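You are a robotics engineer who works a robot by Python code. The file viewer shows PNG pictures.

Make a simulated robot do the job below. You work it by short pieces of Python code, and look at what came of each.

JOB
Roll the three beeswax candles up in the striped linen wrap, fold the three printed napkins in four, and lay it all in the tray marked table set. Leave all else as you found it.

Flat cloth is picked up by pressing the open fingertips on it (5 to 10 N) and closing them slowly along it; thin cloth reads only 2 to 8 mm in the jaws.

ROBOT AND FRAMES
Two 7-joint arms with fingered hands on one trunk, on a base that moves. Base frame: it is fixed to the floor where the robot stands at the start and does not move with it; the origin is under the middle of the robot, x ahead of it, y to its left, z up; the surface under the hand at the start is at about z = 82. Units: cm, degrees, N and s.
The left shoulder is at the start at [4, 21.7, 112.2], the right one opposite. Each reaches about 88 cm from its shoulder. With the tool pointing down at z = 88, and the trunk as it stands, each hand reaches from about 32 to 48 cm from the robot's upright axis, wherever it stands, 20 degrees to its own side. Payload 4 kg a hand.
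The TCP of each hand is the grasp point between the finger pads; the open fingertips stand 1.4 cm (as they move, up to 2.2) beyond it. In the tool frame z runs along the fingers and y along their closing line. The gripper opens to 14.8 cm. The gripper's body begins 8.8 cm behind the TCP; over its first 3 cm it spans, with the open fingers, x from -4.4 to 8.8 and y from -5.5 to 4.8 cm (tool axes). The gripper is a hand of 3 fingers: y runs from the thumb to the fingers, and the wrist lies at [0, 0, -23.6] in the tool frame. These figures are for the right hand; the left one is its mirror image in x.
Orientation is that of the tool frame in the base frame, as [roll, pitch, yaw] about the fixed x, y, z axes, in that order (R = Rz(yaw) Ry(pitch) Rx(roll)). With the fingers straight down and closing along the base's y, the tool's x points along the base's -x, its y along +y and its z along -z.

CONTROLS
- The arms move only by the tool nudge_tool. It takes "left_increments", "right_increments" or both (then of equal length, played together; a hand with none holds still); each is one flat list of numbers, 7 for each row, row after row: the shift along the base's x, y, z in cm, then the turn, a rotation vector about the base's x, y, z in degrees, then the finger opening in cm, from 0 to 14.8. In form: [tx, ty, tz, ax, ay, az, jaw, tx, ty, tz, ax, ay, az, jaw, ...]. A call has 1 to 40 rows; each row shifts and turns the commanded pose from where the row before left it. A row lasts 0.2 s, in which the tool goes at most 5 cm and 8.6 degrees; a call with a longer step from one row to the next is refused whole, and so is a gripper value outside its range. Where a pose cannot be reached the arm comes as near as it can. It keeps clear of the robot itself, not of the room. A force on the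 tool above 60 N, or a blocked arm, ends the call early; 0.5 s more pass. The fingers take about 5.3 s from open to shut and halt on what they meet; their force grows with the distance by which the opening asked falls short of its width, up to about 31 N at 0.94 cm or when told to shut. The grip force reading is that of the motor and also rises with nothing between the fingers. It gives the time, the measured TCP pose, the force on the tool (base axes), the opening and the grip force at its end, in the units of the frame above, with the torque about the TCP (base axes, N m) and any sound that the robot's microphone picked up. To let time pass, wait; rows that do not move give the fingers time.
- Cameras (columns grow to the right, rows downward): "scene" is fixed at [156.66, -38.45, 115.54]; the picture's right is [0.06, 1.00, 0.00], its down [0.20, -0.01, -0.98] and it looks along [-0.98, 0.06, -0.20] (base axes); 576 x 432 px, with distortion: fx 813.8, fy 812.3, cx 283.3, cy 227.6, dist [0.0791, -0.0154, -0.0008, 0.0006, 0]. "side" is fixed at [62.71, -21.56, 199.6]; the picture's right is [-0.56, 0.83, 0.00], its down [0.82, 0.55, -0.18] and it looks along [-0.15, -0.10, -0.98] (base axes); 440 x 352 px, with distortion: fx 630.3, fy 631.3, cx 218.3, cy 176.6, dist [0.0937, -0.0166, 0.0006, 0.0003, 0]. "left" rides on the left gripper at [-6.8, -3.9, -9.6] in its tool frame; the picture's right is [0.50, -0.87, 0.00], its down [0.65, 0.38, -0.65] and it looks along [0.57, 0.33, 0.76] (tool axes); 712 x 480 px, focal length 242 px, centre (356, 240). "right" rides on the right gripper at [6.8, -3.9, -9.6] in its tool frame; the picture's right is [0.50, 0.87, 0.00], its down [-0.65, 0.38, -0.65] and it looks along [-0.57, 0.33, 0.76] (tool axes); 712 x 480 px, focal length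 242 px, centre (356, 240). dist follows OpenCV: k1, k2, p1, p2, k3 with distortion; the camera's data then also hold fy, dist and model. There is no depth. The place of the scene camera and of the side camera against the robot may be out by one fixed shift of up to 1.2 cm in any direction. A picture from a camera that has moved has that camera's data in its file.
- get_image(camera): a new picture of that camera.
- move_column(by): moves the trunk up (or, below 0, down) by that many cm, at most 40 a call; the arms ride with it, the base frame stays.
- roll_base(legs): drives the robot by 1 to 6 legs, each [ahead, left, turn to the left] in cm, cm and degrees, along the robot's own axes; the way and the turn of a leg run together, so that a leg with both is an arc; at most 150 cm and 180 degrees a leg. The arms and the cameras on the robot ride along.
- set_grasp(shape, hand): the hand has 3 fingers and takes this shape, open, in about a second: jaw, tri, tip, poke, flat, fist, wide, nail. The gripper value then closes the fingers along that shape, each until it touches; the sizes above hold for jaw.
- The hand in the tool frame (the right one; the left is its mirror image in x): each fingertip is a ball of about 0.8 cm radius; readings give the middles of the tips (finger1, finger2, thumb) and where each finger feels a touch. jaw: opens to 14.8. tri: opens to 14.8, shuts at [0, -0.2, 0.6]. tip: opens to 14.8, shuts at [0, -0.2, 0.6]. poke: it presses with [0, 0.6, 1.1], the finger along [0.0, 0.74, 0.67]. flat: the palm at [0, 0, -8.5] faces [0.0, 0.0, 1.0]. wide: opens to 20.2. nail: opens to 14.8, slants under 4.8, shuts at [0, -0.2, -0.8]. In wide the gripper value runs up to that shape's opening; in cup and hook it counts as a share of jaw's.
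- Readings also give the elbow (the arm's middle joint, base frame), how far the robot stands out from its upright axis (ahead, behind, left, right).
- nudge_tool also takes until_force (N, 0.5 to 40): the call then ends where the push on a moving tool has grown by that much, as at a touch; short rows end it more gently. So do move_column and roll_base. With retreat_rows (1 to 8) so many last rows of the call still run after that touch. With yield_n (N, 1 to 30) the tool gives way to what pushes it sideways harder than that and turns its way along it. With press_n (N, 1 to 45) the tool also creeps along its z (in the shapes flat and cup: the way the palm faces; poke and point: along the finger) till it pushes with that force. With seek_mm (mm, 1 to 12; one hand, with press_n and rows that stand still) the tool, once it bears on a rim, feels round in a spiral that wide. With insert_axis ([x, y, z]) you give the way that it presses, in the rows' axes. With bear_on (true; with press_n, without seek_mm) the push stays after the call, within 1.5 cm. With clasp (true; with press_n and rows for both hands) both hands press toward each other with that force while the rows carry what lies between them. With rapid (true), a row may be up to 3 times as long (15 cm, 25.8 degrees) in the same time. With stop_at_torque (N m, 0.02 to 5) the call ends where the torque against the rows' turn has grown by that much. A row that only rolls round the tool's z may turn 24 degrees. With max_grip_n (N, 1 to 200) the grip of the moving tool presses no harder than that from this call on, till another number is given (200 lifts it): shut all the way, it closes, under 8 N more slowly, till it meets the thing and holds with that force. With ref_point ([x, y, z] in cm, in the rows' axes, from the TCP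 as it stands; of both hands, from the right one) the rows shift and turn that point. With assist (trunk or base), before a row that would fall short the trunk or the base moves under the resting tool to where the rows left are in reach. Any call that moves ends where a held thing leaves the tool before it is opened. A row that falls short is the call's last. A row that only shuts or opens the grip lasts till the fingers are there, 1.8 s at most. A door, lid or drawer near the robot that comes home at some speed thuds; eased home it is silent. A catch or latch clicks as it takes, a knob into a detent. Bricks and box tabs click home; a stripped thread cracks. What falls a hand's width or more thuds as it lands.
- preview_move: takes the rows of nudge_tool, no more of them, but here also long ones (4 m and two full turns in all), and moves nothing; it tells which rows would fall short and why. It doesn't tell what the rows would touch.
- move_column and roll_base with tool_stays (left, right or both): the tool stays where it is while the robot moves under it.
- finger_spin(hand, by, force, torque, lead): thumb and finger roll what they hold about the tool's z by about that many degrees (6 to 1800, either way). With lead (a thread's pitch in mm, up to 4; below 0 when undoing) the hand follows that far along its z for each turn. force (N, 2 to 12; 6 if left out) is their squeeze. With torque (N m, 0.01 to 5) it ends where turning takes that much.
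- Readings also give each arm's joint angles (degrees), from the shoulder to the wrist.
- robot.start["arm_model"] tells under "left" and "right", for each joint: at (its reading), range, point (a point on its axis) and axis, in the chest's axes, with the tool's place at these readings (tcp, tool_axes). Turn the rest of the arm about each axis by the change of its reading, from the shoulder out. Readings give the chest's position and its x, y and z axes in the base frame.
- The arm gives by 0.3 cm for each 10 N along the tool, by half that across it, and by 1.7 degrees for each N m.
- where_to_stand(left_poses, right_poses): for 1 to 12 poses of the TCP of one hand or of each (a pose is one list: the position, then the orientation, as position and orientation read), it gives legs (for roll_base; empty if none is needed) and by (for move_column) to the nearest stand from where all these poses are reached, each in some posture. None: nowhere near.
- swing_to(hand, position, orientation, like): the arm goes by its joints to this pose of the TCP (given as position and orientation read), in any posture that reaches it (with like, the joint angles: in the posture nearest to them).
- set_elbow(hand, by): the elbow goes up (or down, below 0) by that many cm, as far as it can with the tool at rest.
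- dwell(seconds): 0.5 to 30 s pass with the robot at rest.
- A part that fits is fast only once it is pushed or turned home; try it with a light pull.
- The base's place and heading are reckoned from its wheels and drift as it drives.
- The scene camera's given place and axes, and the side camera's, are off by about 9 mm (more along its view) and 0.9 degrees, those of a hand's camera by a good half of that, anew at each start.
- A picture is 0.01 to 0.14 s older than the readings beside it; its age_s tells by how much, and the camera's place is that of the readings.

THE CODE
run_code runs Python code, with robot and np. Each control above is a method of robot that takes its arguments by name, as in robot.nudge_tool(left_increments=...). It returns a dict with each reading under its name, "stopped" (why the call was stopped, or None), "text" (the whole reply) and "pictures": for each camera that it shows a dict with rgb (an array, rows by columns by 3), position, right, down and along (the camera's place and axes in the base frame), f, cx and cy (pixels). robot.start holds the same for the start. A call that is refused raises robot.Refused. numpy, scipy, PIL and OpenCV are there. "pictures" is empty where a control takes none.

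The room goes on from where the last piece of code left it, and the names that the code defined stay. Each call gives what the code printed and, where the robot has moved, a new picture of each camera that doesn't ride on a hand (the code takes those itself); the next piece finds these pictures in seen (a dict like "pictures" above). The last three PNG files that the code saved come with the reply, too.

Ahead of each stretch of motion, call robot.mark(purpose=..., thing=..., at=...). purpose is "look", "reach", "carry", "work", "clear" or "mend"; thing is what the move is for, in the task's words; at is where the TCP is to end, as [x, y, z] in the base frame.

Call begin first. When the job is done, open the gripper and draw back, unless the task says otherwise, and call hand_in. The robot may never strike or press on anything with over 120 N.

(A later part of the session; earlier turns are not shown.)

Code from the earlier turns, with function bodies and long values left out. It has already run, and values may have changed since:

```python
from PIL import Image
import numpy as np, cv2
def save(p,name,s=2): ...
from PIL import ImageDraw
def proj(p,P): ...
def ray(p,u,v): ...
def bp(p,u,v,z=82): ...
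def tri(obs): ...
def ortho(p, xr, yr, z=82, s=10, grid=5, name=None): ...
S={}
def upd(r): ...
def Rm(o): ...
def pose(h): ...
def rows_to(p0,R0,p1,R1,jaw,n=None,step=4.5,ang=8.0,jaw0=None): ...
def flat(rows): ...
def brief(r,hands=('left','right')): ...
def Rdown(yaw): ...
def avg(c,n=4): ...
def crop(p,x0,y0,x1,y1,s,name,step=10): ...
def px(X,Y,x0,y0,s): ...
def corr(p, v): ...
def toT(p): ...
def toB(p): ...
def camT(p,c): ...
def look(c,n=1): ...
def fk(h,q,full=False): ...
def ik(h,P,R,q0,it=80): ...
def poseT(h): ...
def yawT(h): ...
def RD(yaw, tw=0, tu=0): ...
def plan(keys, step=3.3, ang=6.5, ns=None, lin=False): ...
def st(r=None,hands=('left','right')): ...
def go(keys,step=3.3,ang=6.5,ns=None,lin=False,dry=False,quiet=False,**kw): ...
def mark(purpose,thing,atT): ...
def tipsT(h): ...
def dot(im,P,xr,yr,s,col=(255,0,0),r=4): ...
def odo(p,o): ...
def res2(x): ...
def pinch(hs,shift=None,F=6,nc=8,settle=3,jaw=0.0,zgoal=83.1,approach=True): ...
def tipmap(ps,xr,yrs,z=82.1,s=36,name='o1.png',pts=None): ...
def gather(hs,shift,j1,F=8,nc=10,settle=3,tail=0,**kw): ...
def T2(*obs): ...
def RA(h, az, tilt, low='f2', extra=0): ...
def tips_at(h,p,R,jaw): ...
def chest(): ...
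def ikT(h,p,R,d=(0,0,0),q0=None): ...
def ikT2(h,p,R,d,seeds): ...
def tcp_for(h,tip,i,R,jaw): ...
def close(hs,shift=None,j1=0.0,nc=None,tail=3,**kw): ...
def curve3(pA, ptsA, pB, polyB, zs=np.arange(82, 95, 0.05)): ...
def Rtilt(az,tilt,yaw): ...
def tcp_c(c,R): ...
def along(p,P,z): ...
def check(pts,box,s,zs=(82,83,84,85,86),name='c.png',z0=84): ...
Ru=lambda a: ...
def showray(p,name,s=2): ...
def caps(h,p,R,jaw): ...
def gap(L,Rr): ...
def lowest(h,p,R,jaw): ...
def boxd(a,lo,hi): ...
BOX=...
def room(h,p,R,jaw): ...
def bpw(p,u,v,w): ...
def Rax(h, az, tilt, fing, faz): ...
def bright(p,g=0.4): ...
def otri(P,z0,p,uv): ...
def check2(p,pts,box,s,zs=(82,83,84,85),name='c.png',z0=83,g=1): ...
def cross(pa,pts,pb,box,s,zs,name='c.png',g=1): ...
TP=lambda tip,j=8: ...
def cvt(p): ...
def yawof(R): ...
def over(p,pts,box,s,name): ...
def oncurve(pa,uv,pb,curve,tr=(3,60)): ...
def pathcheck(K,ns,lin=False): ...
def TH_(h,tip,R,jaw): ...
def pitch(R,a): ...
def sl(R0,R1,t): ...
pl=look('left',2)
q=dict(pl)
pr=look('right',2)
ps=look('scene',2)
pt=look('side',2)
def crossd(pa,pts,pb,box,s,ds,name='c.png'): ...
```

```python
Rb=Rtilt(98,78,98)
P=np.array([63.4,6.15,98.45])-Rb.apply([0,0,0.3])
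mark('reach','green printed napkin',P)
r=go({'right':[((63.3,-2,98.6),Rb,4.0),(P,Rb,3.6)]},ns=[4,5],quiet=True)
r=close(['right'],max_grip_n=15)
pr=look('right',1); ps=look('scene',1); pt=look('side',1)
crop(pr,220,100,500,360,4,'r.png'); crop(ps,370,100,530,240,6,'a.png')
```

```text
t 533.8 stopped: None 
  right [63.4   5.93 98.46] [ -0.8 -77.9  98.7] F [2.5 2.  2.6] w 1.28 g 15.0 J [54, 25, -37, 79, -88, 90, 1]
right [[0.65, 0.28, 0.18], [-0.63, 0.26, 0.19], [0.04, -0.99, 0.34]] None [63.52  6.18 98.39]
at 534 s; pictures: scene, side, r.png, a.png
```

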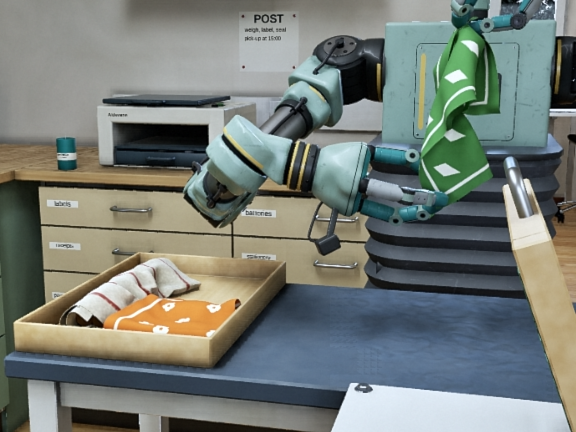

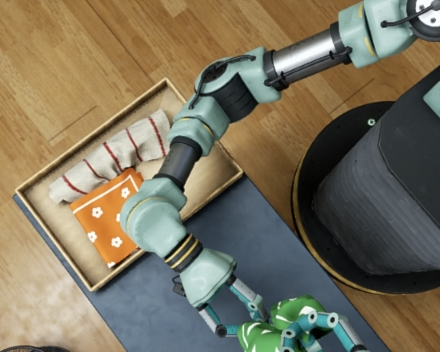

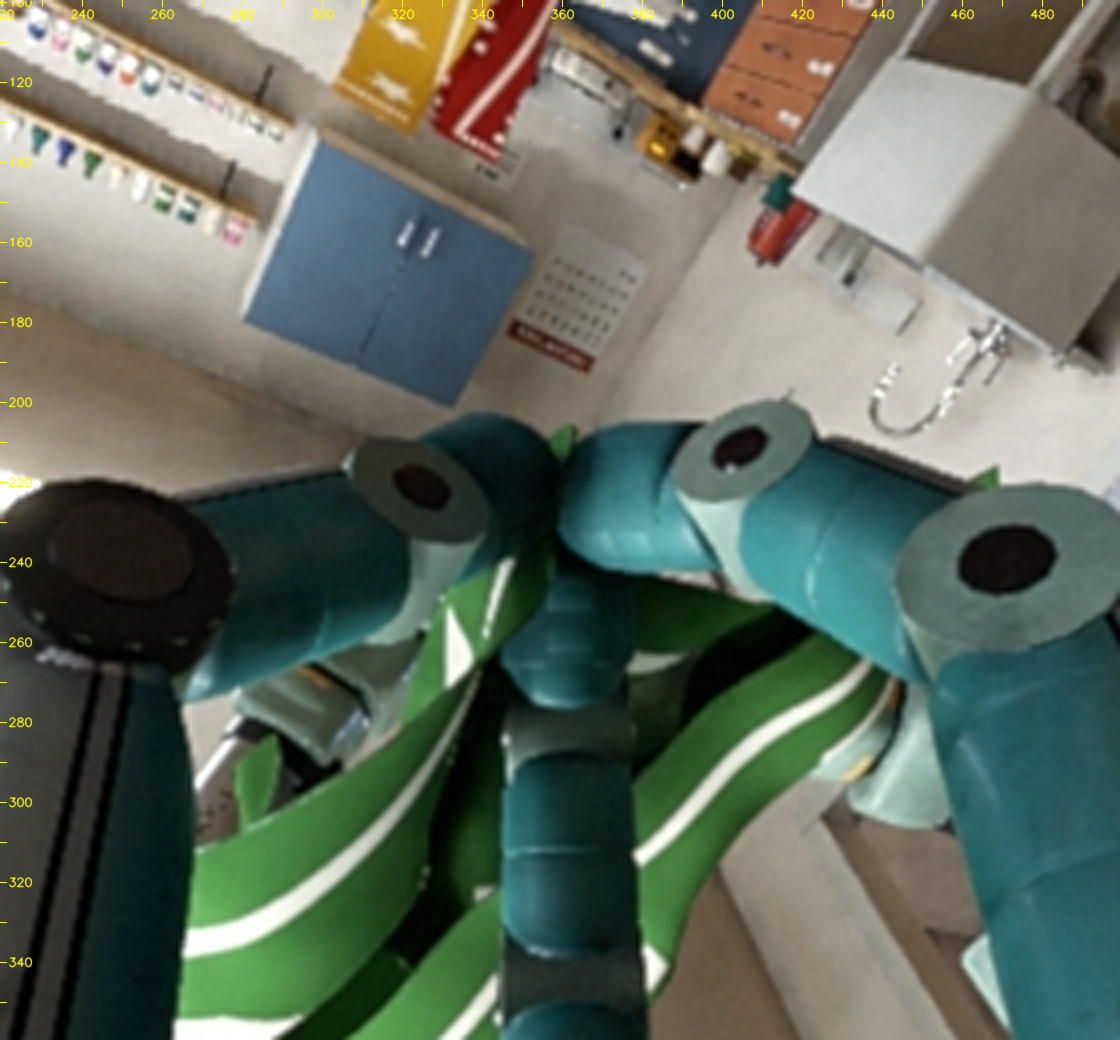

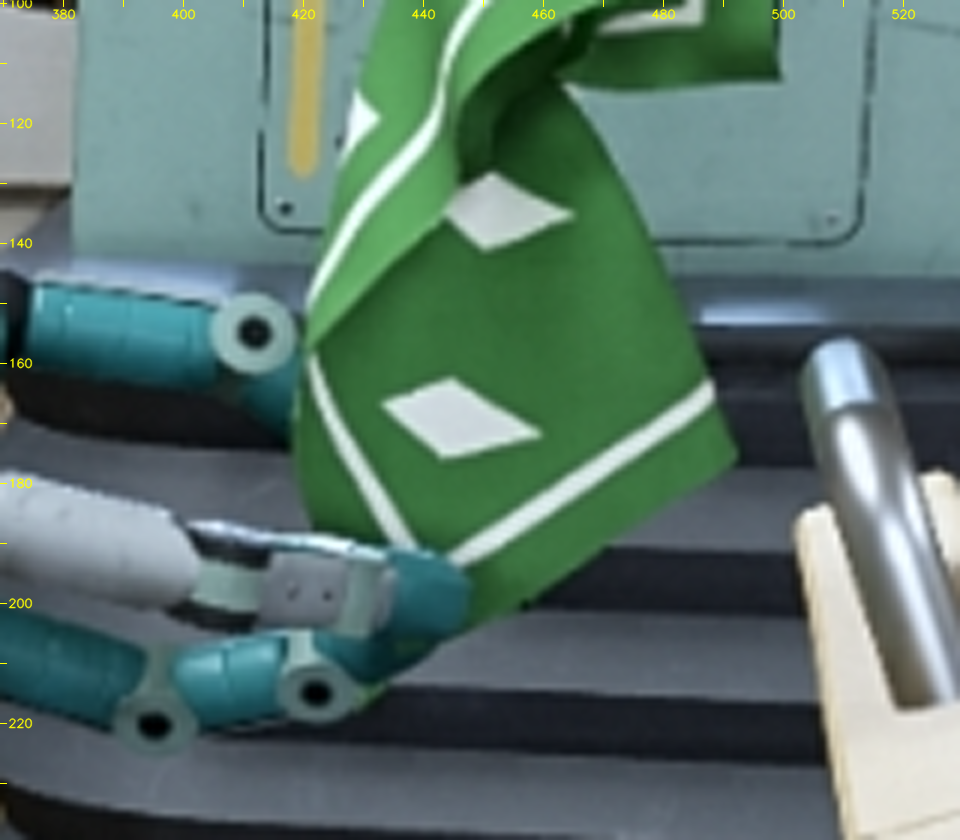

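```python
mark('mend','green printed napkin',[60,0,119])
K={'right':[((62.5,1.5,104),Rtilt(96,68,72),0),((61,0,112),Rtilt(92,54,38),0),((60,0,119),Rtilt(90,42,8),0),(None,None,0),(None,None,0)],
   'left':[((60,13,117),Rtilt(265,48,178),0),((60,15.5,112),Rtilt(264,55,182),0),((60,15,108),Rtilt(263,60,186),0),((60,15.5,106),Rtilt(262,64,189),3.0),((60,21,97),Rtilt(262,75,195),4.6)]}
ns=[5,6,5,5,6]
pathcheck(K,ns)
r=go(K,ns=ns)
```

```text
room {} gap (11.83, 7)
t 540.8 stopped: None 
  right [ 59.98  -0.   119.07] [41.9 -5.5  5.8] F [1.9 0.8 0.2] w 1.26 g 14.6 J [96, 32, -51, 84, -105, 117, 108]
  left [59.97 20.92 96.98] [ 73.9 -22.2 178.5] F [ 1.6 -1.5  1. ] w 4.66 g 0.1 J [55, 45, -47, 84, -72, 89, 105]
at 541 s; pictures: scene, side
```

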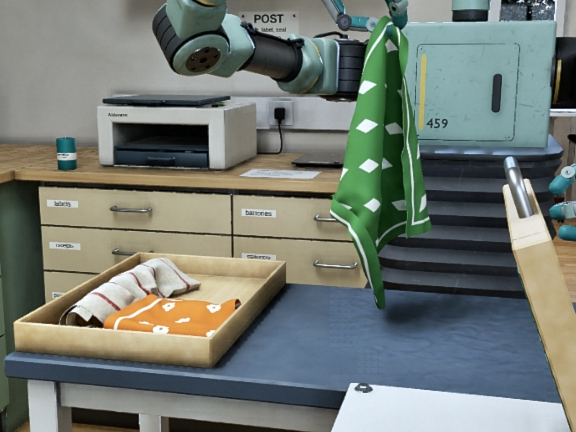

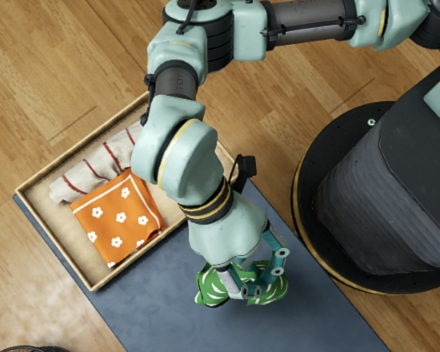

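```python
pl=look('left',1); pr=look('right',1); ps=look('scene',1); pt=look('side',1)
save(pl,'l.png',2); crop(ps,300,10,540,360,3,'a.png'); ortho(pt,(48,72),(-12,12),z=94,s=38,grid=2,name='o2.png')
```

```text
at 544 s; pictures: l.png, a.png, o2.png
```

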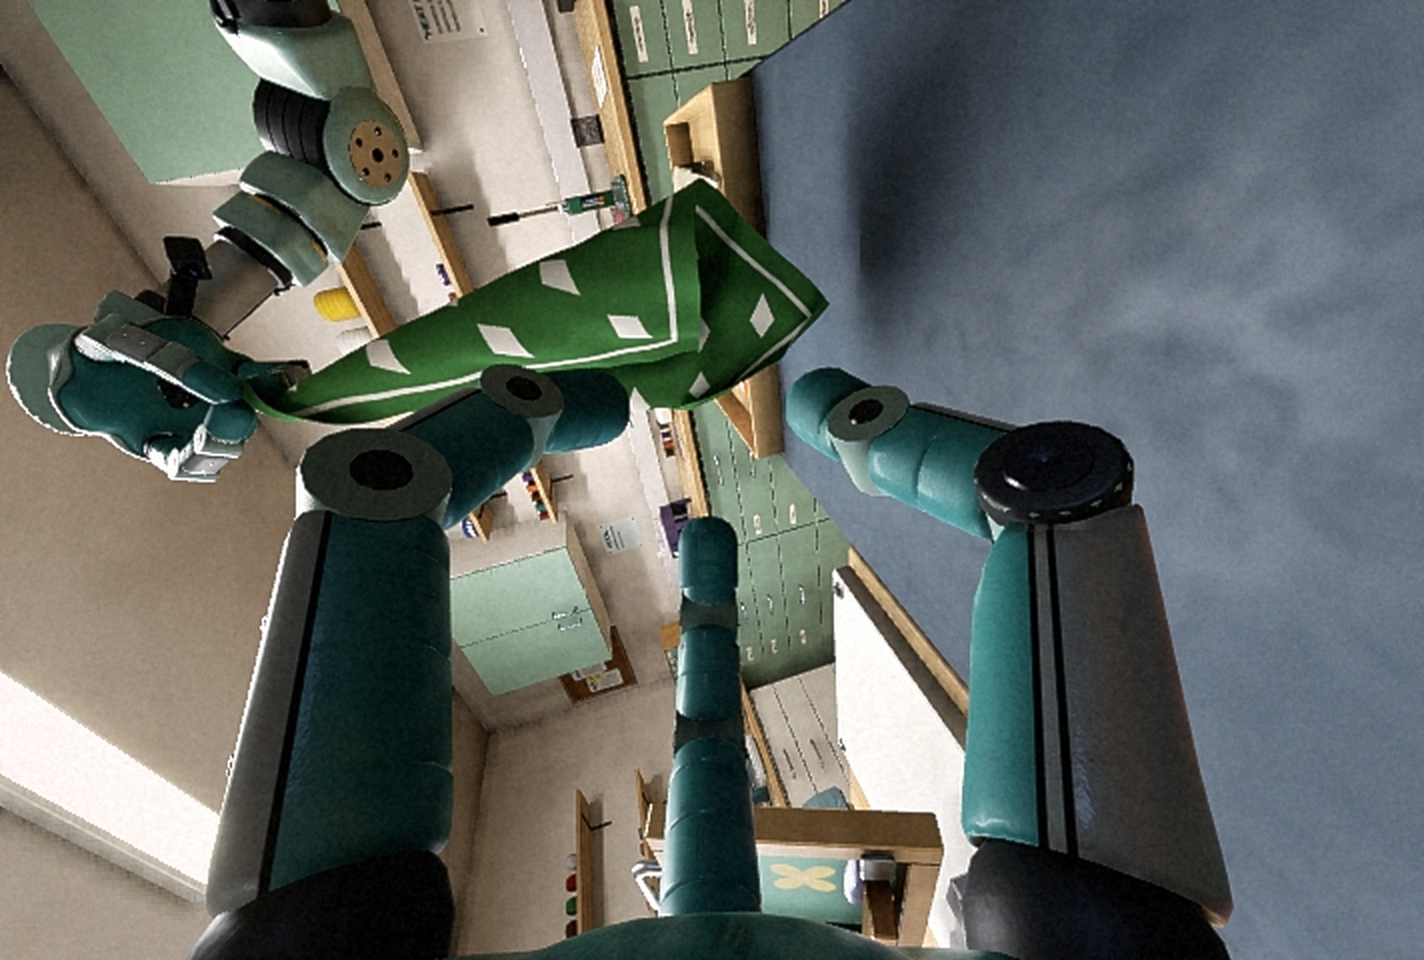

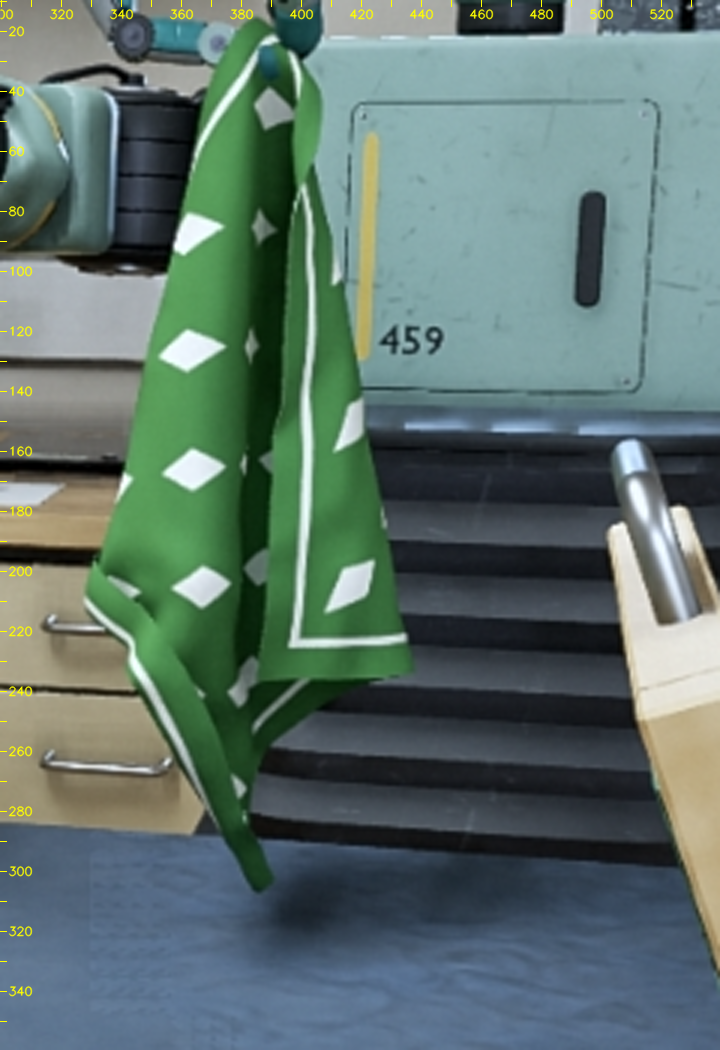

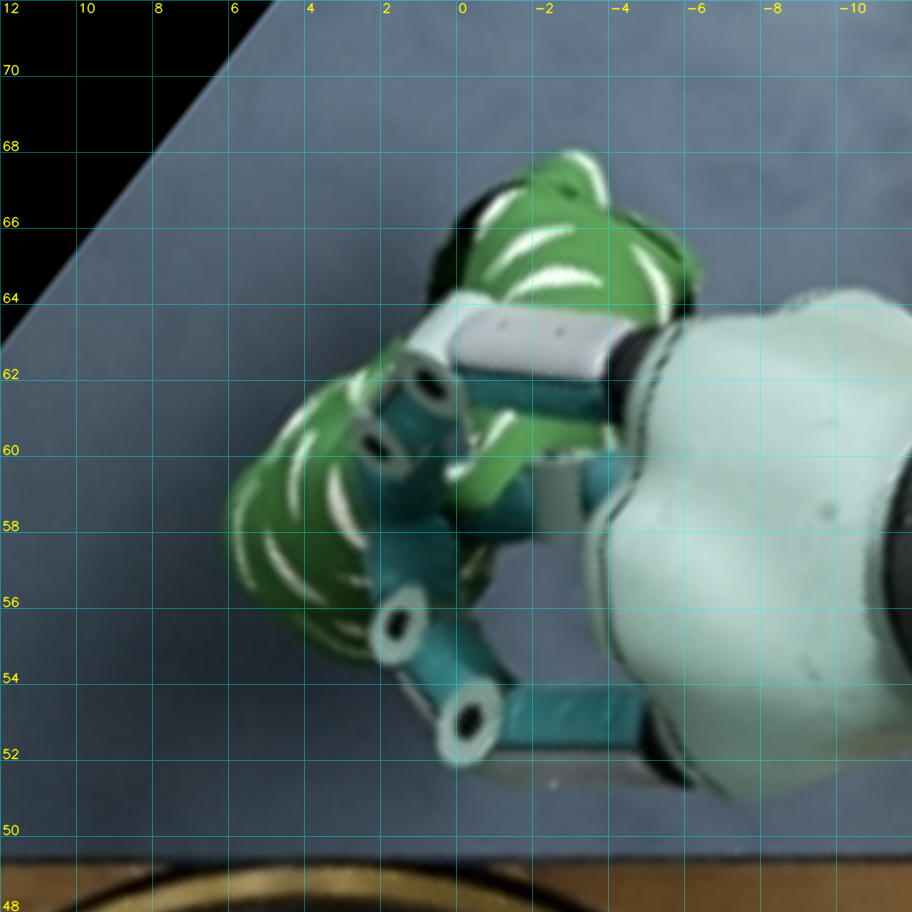

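```python
pl=look('left',2); pr=look('right',2); ps=look('scene',2); pt=look('side',2)
def br(p,g=0.6):
    q=dict(p); q['rgb']=(255*(p['rgb']/255.)**g).astype(np.uint8); return q
save(br(pr,0.8),'r.png',2); crop(br(pl),280,75,430,220,8,'l.png'); crop(br(ps,0.8),320,150,450,320,6,'a.png')
```

```text
at 547 s; pictures: r.png, l.png, a.png
```

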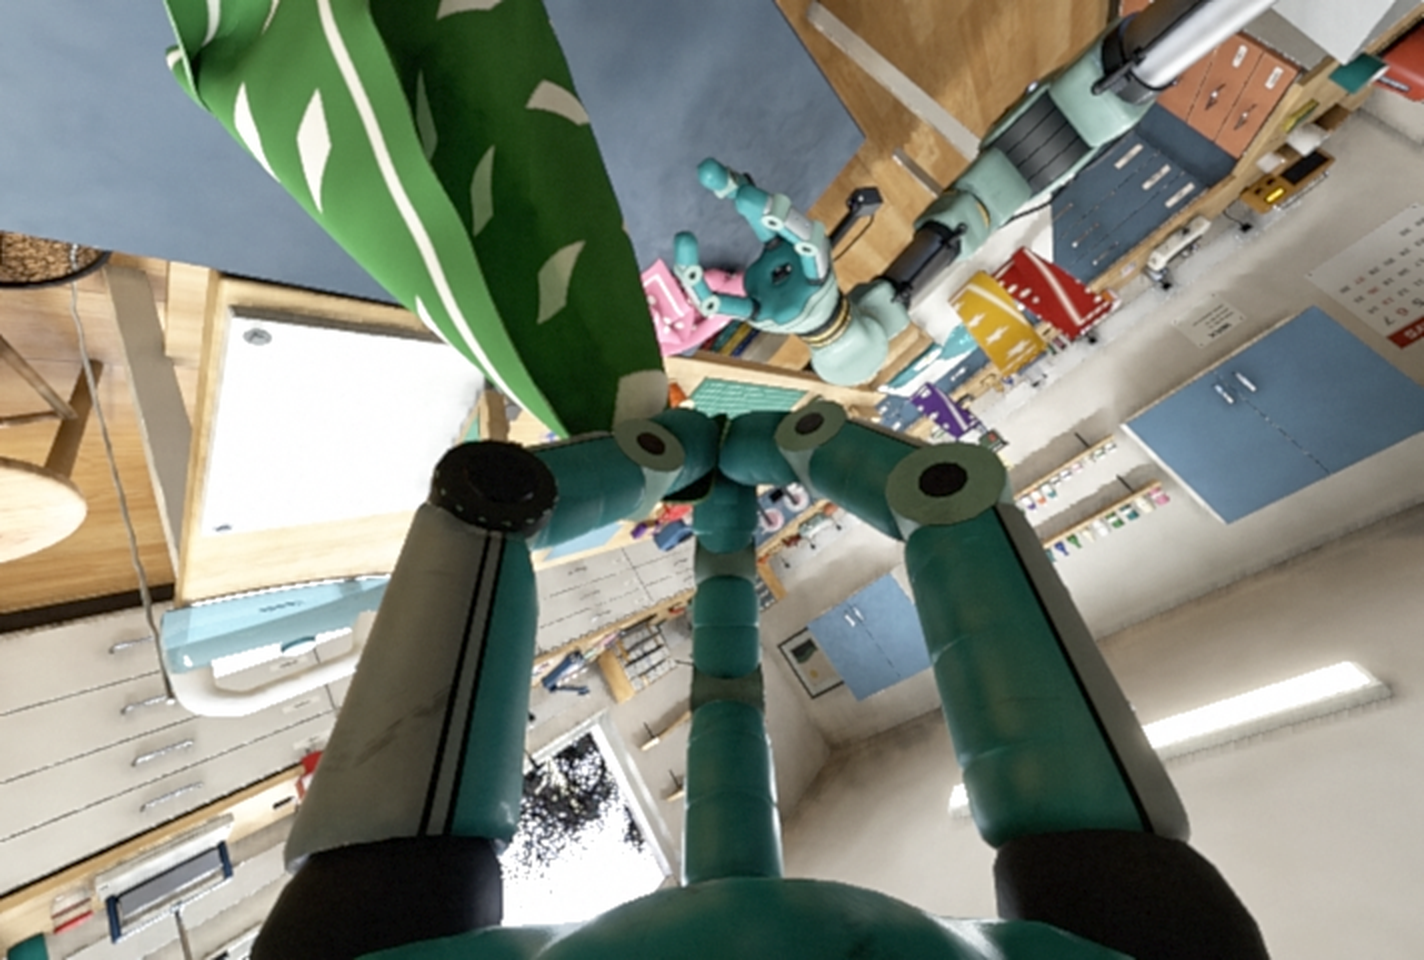

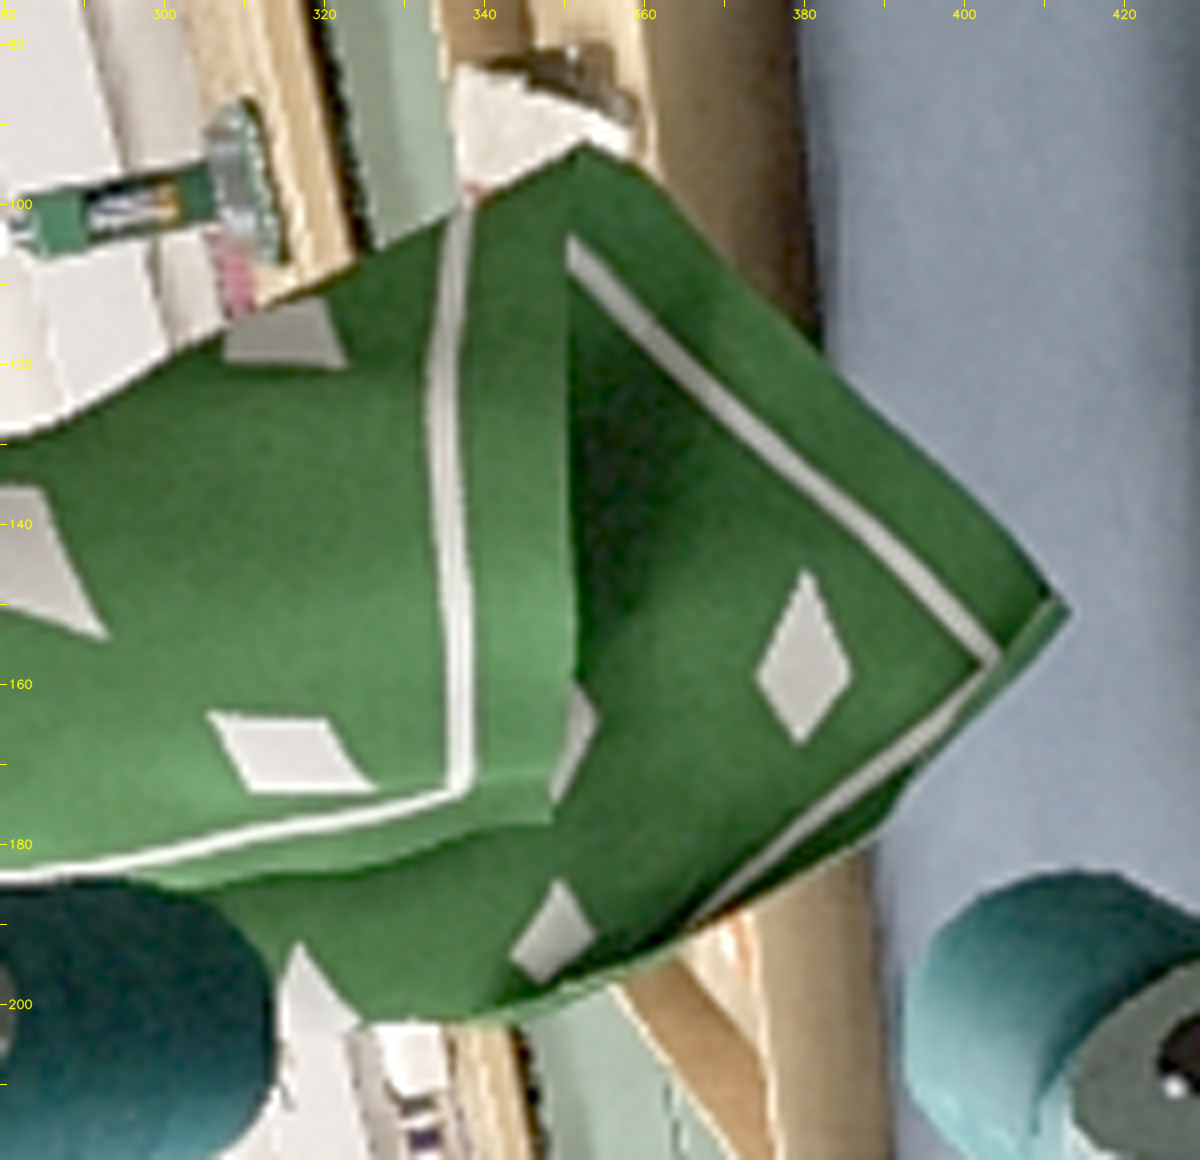

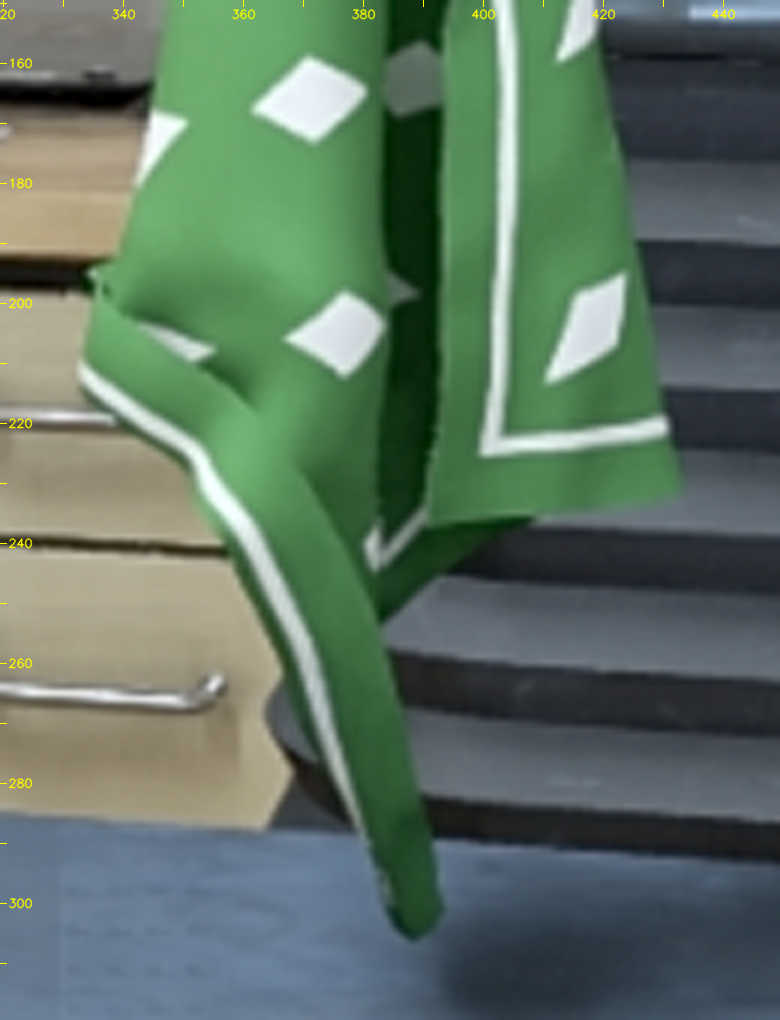

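```python
for R in (Rtilt(65,42,-52),Rtilt(70,45,-55),Rtilt(60,42,-60),Rtilt(50,42,-62)):
    q,e=ikT('right',(63,2,119),R,q0=list(S['right_joint angles'])); print(np.round(q).astype(int).tolist(),round(e,2))
print(robot.start['arm_model']['right'].keys() if isinstance(robot.start['arm_model']['right'],dict) else None)
am=robot.start['arm_model']['right']; print([j['range'] for j in am['joints']] if 'joints' in am else am)
```

```text
[91, 26, -41, 92, -129, 120, 168] 0.05
[87, 24, -34, 91, -132, 124, 168] 0.01
[87, 21, -32, 95, -147, 134, 168] 0.01
[87, 20, -32, 100, -156, 138, 168] 0.01
dict_keys(['at', 'range', 'point', 'axis', 'slides', 'tcp', 'tool_axes'])
{'at': [-12.49, 131.13, 6.67, 113.03, -77.5, 80.59, 90.26], 'range': [[-66.0, 170.0], [-23.0, 147.0], [-147.0, 147.0], [2.0, 144.0], [-164.0, 164.0], [-164.0, 164.0], [-172.0, 172.0]], 'point': [[3.54, -14.41, 0.13], [3.54, -21.43, 0.14], [5.07, -29.66, 7.2], [11.62, -48.66, 23.3], [20.77, -47.41, 21.66], [36.93, -40.53, 14.72], [36.97, -40.55, 9.22]], 'axis': [[0.0, -1.0, 0.002], [-0.9772, 0.0004, 0.2123], [0.1397, -0.7519, 0.6444], [0.0454, 0.6549, 0.7543], [0.8557, 0.3641, -0.3676], [0.0007, 0.8647, -0.5024], [0.007, -0.0025, -1.0]], 'slides': [False, False, False, False, False, False, False], 'tcp': [37.1, -40.59, -8.85], 'tool_axes': [[-1.0, 0.0013, -0.007], [0.0013, 1.0, -0.0025], [0.007, -0.0025, -1.0]]}
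at 547 s; pictures: none, as the robot has not moved
```

```python
mark('reach','green printed napkin',[58,2,94])
K={'right':[((61.5,1,119),Rtilt(76,42,-20),0),((62.8,2,119),Rtilt(64,42,-45),0),((63,2,119),Rtilt(62,42,-48),0)],
   'left':[((57,17,96.5),Rtilt(275,76,212),4.6),((54.3,12.5,96),Rtilt(290,78,230),4.6),((54,12,96),Rtilt(292,78,232),4.6)]}
ns=[7,7,3]; pathcheck(K,ns)
r=go(K,ns=ns)
import time; time.sleep(0.5)
```

```text
room {} gap (21.07, 16)
t 550.6 stopped: None 
  right [ 63.02   1.94 118.93] [ 40.3  13.1 -43. ] F [1.7 1.2 1.1] w 1.26 g 15.2 J [94, 29, -46, 95, -125, 114, 169]
  left [54.02 11.94 95.99] [  76.2  -29.4 -151.4] F [ 0.4 -2.4 -1.4] w 4.68 g 0.0 J [22, 30, -17, 129, -123, 68, 170]
at 551 s; pictures: scene, side
```

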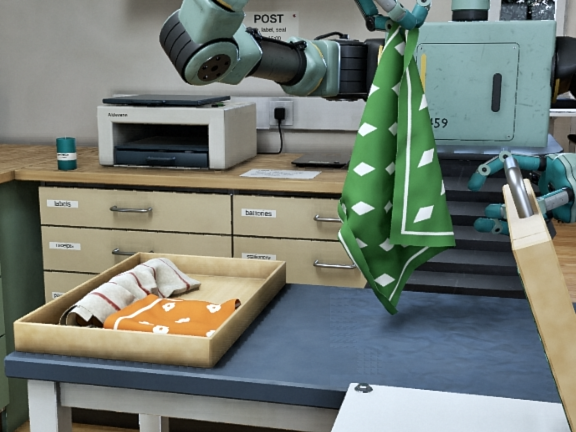

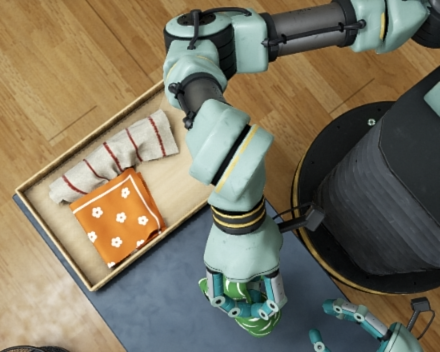

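```python
pl=look('left',1); pr=look('right',1); ps=look('scene',1); pt=look('side',1)
save(br(pl,0.75),'l.png',2); crop(ps,330,130,500,340,5,'a.png'); ortho(pt,(48,72),(-10,14),z=94,s=38,grid=2,name='o2.png')
```

```text
at 551 s; pictures: l.png, a.png, o2.png
```

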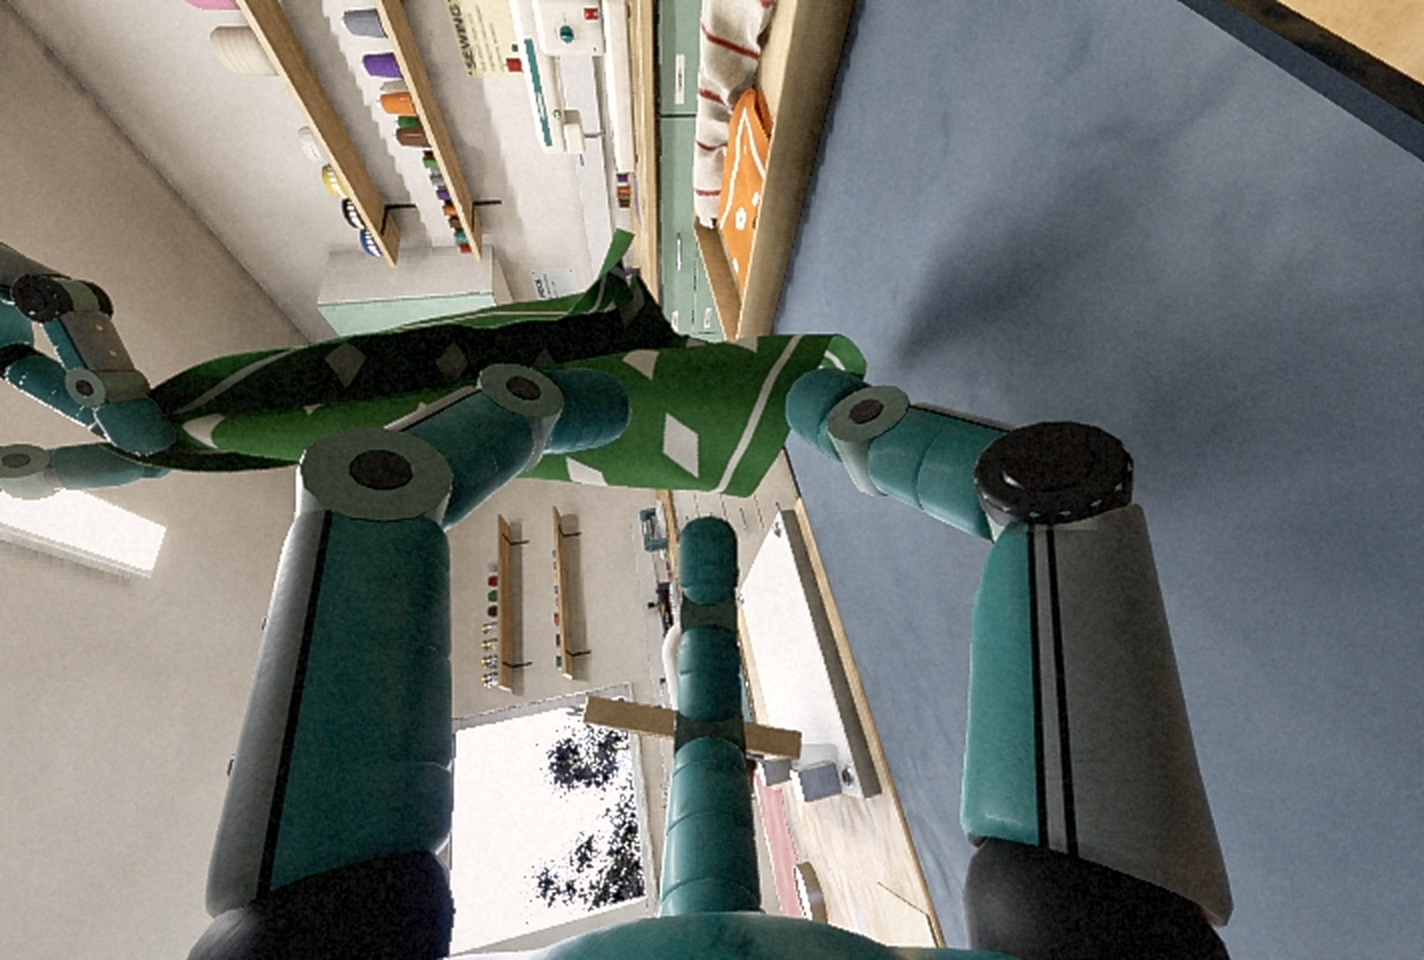

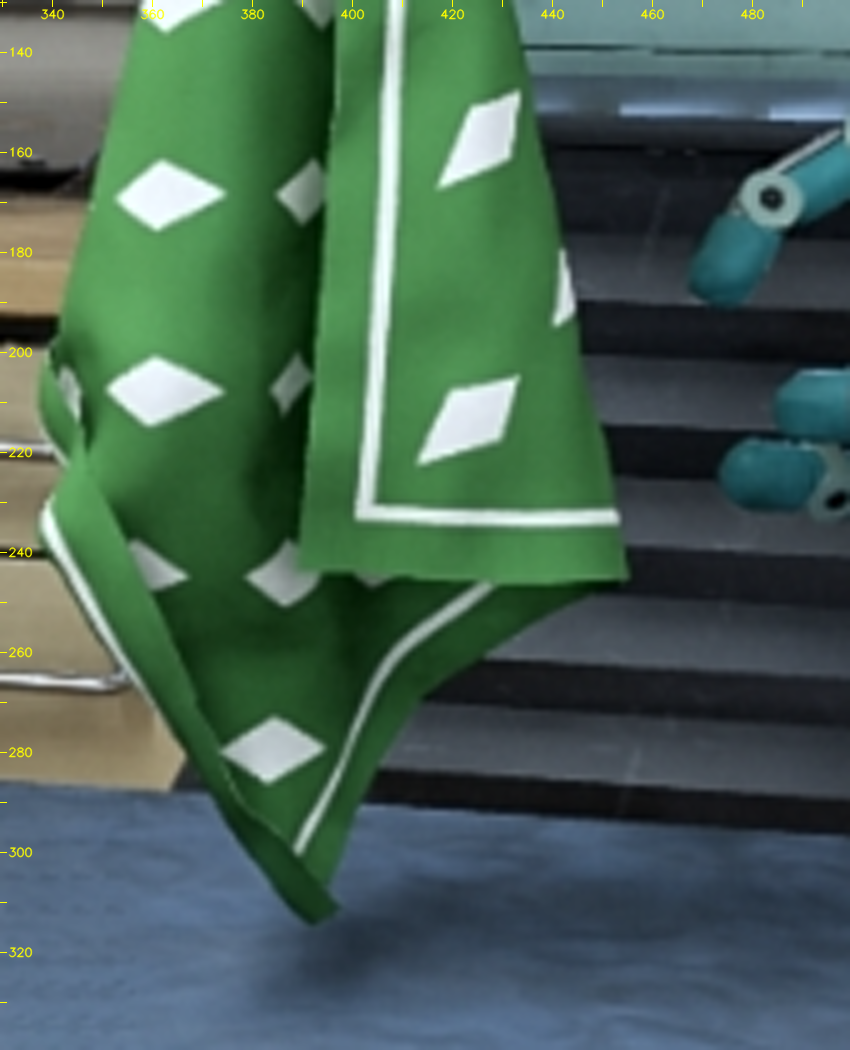

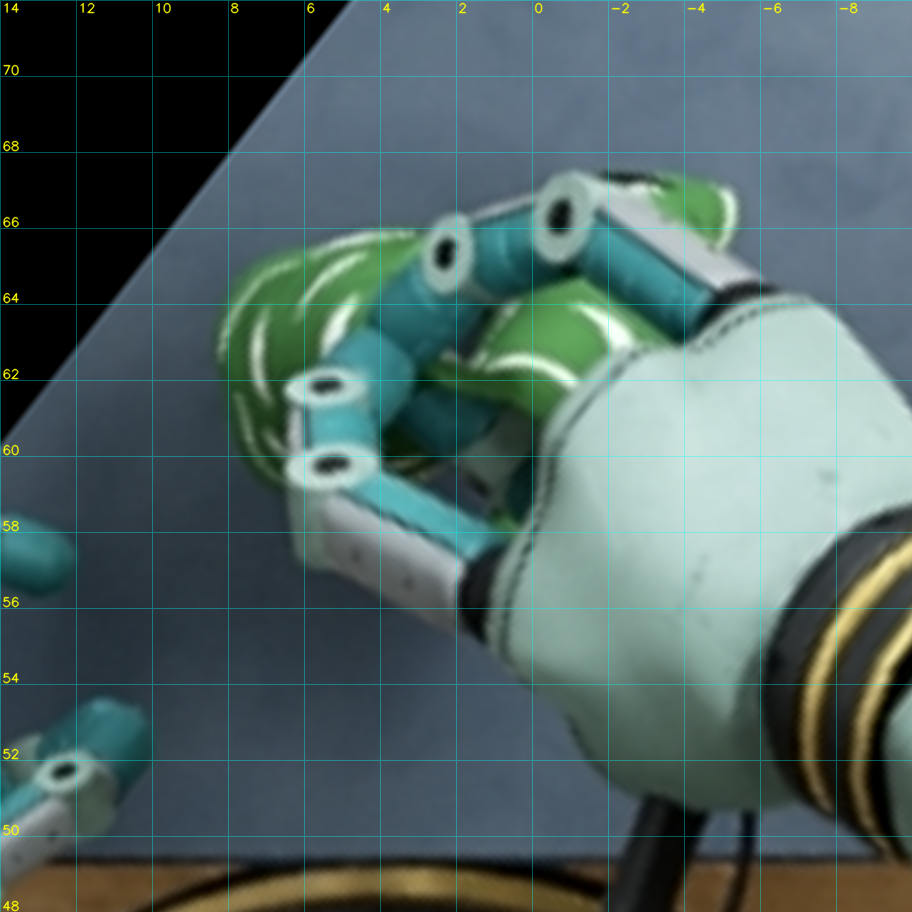

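```python
pl=look('left',3); pr=look('right',3); ps=look('scene',2); pt=look('side',2)
crop(br(pl,0.5),260,95,380,195,10,'l.png'); save(br(pr,0.75),'r.png',2)
crossd(pl,[(316,117),(309,114),(312,133)],pt,(215,230,300,330),10,(18,20,22,24,26,28),name='c.png')
```

```text
0 [(18, [53.7, 3.0, 96.7]), (22, [56.0, -0.2, 96.5]), (26, [58.3, -3.5, 96.2])]
1 [(18, [53.5, 2.9, 97.1]), (22, [55.8, -0.4, 97.0]), (26, [58.1, -3.7, 96.8])]
2 [(18, [54.4, 3.6, 97.1]), (22, [56.9, 0.5, 96.9]), (26, [59.4, -2.7, 96.8])]
at 551 s; pictures: l.png, r.png, c.png
```

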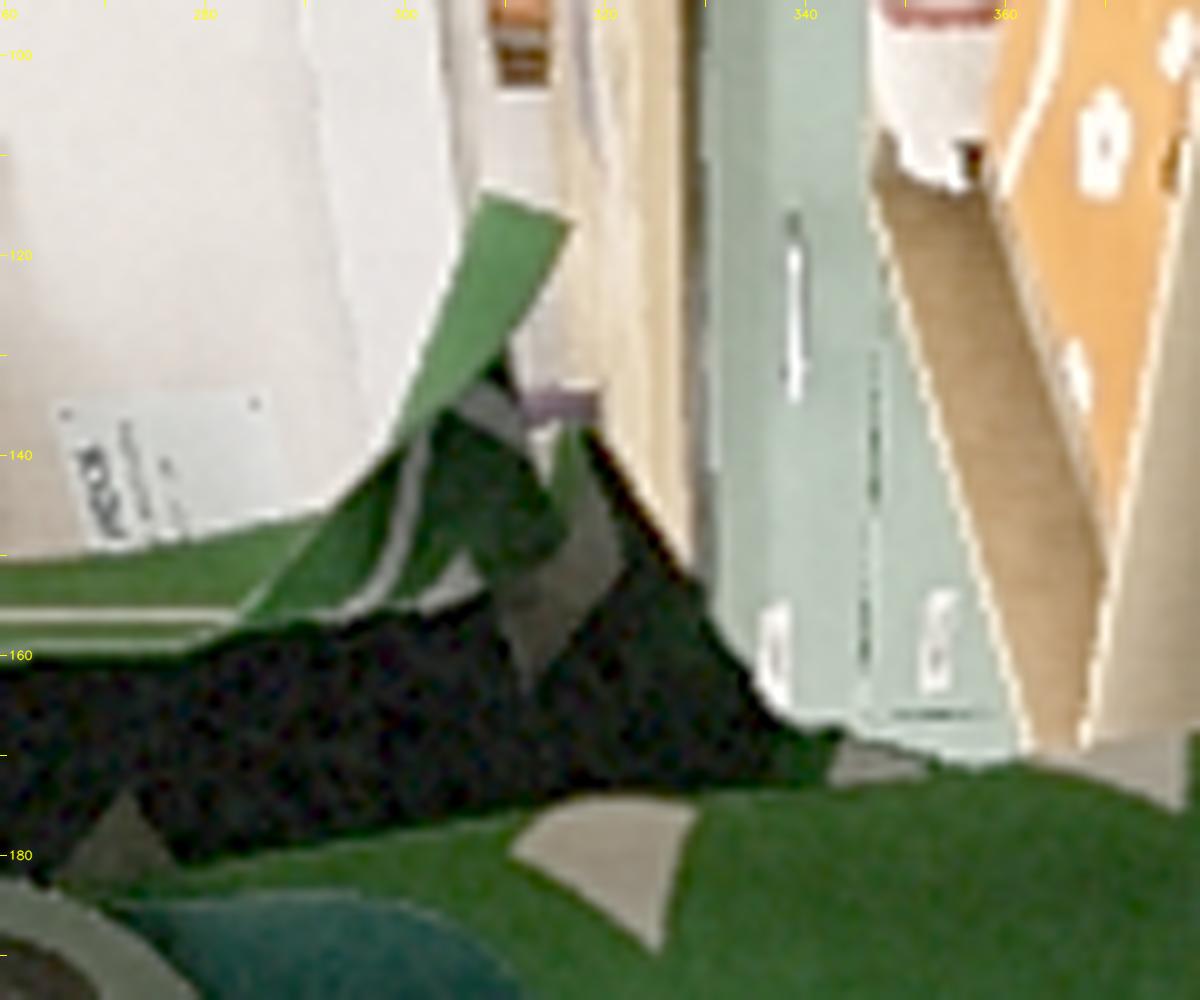

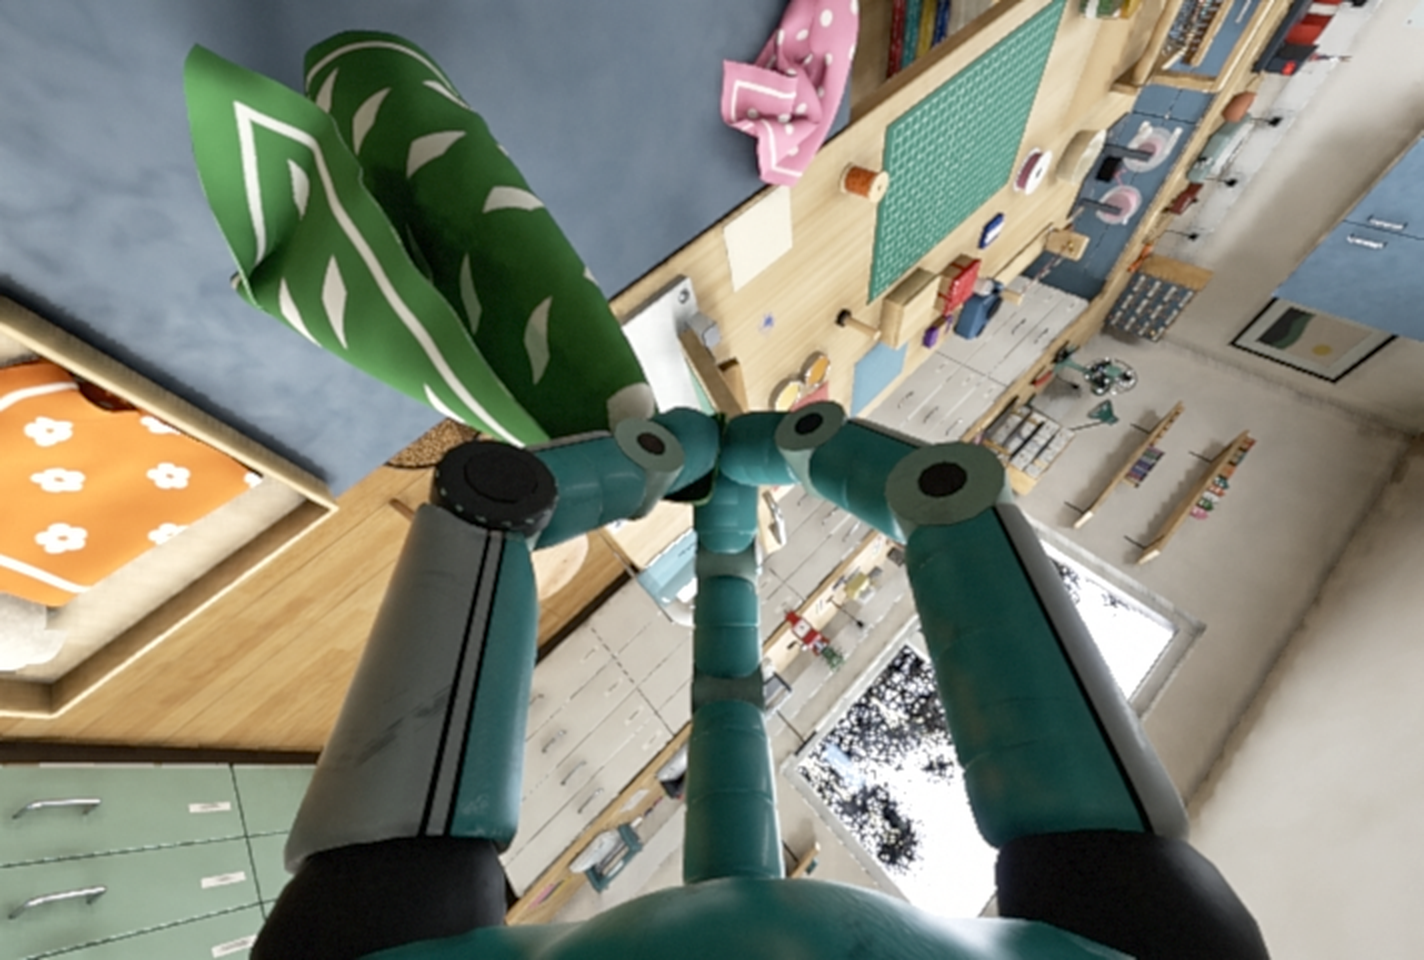

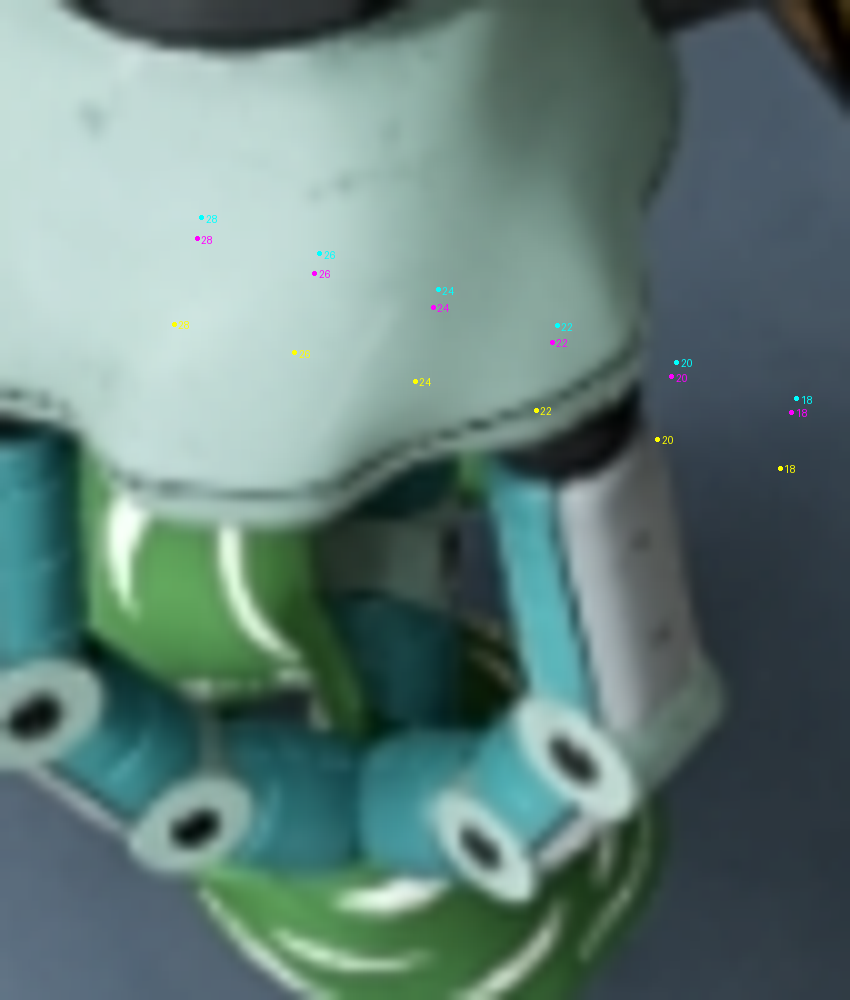

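```python
import time
print(BOX)
st()
```

```text
{'slab': ([47.35, -39, 79.6], [83.7, 53.5, 82]), 'trayL': ([48.2, -16.85, 82], [82.8, -16.3, 85.4]), 'trayR': ([48.2, -39.45, 82], [82.8, -38.9, 85.4]), 'trayN': ([48.2, -39.45, 82], [48.75, -16.3, 85.4]), 'trayF': ([82.25, -39.45, 82], [82.8, -16.3, 85.4]), 'panel': ([85, 11.5, 82], [110, 22, 108]), 'apron': ([49.8, -37, 75], [82, 52, 79.6]), 'roll': (array([ 53. , -36.6,  82. ]), array([ 77. , -31.6,  86.3])), 'nap': (array([ 63.5, -31.5,  82. ]), array([ 78. , -17. ,  84.3]))}
  left [54.02 11.94 95.99] [  76.2  -29.4 -151.4] F [ 0.4 -2.4 -1.4] w 4.68 g 0.0 J [22, 30, -17, 129, -123, 68, 170]
  right [ 63.02   1.94 118.93] [ 40.3  13.1 -43. ] F [1.7 1.2 1.1] w 1.26 g 15.2 J [94, 29, -46, 95, -125, 114, 169]
at 551 s; pictures: none, as the robot has not moved
```

```python
pl=look('left',4);pr=look('right',4);ps=look('scene',4);pt=look('side',4)
save(pl,'a.png',2); save(ps,'b.png',2); save(pt,'c.png',2)
```

```text
at 551 s; pictures: a.png, b.png, c.png
```

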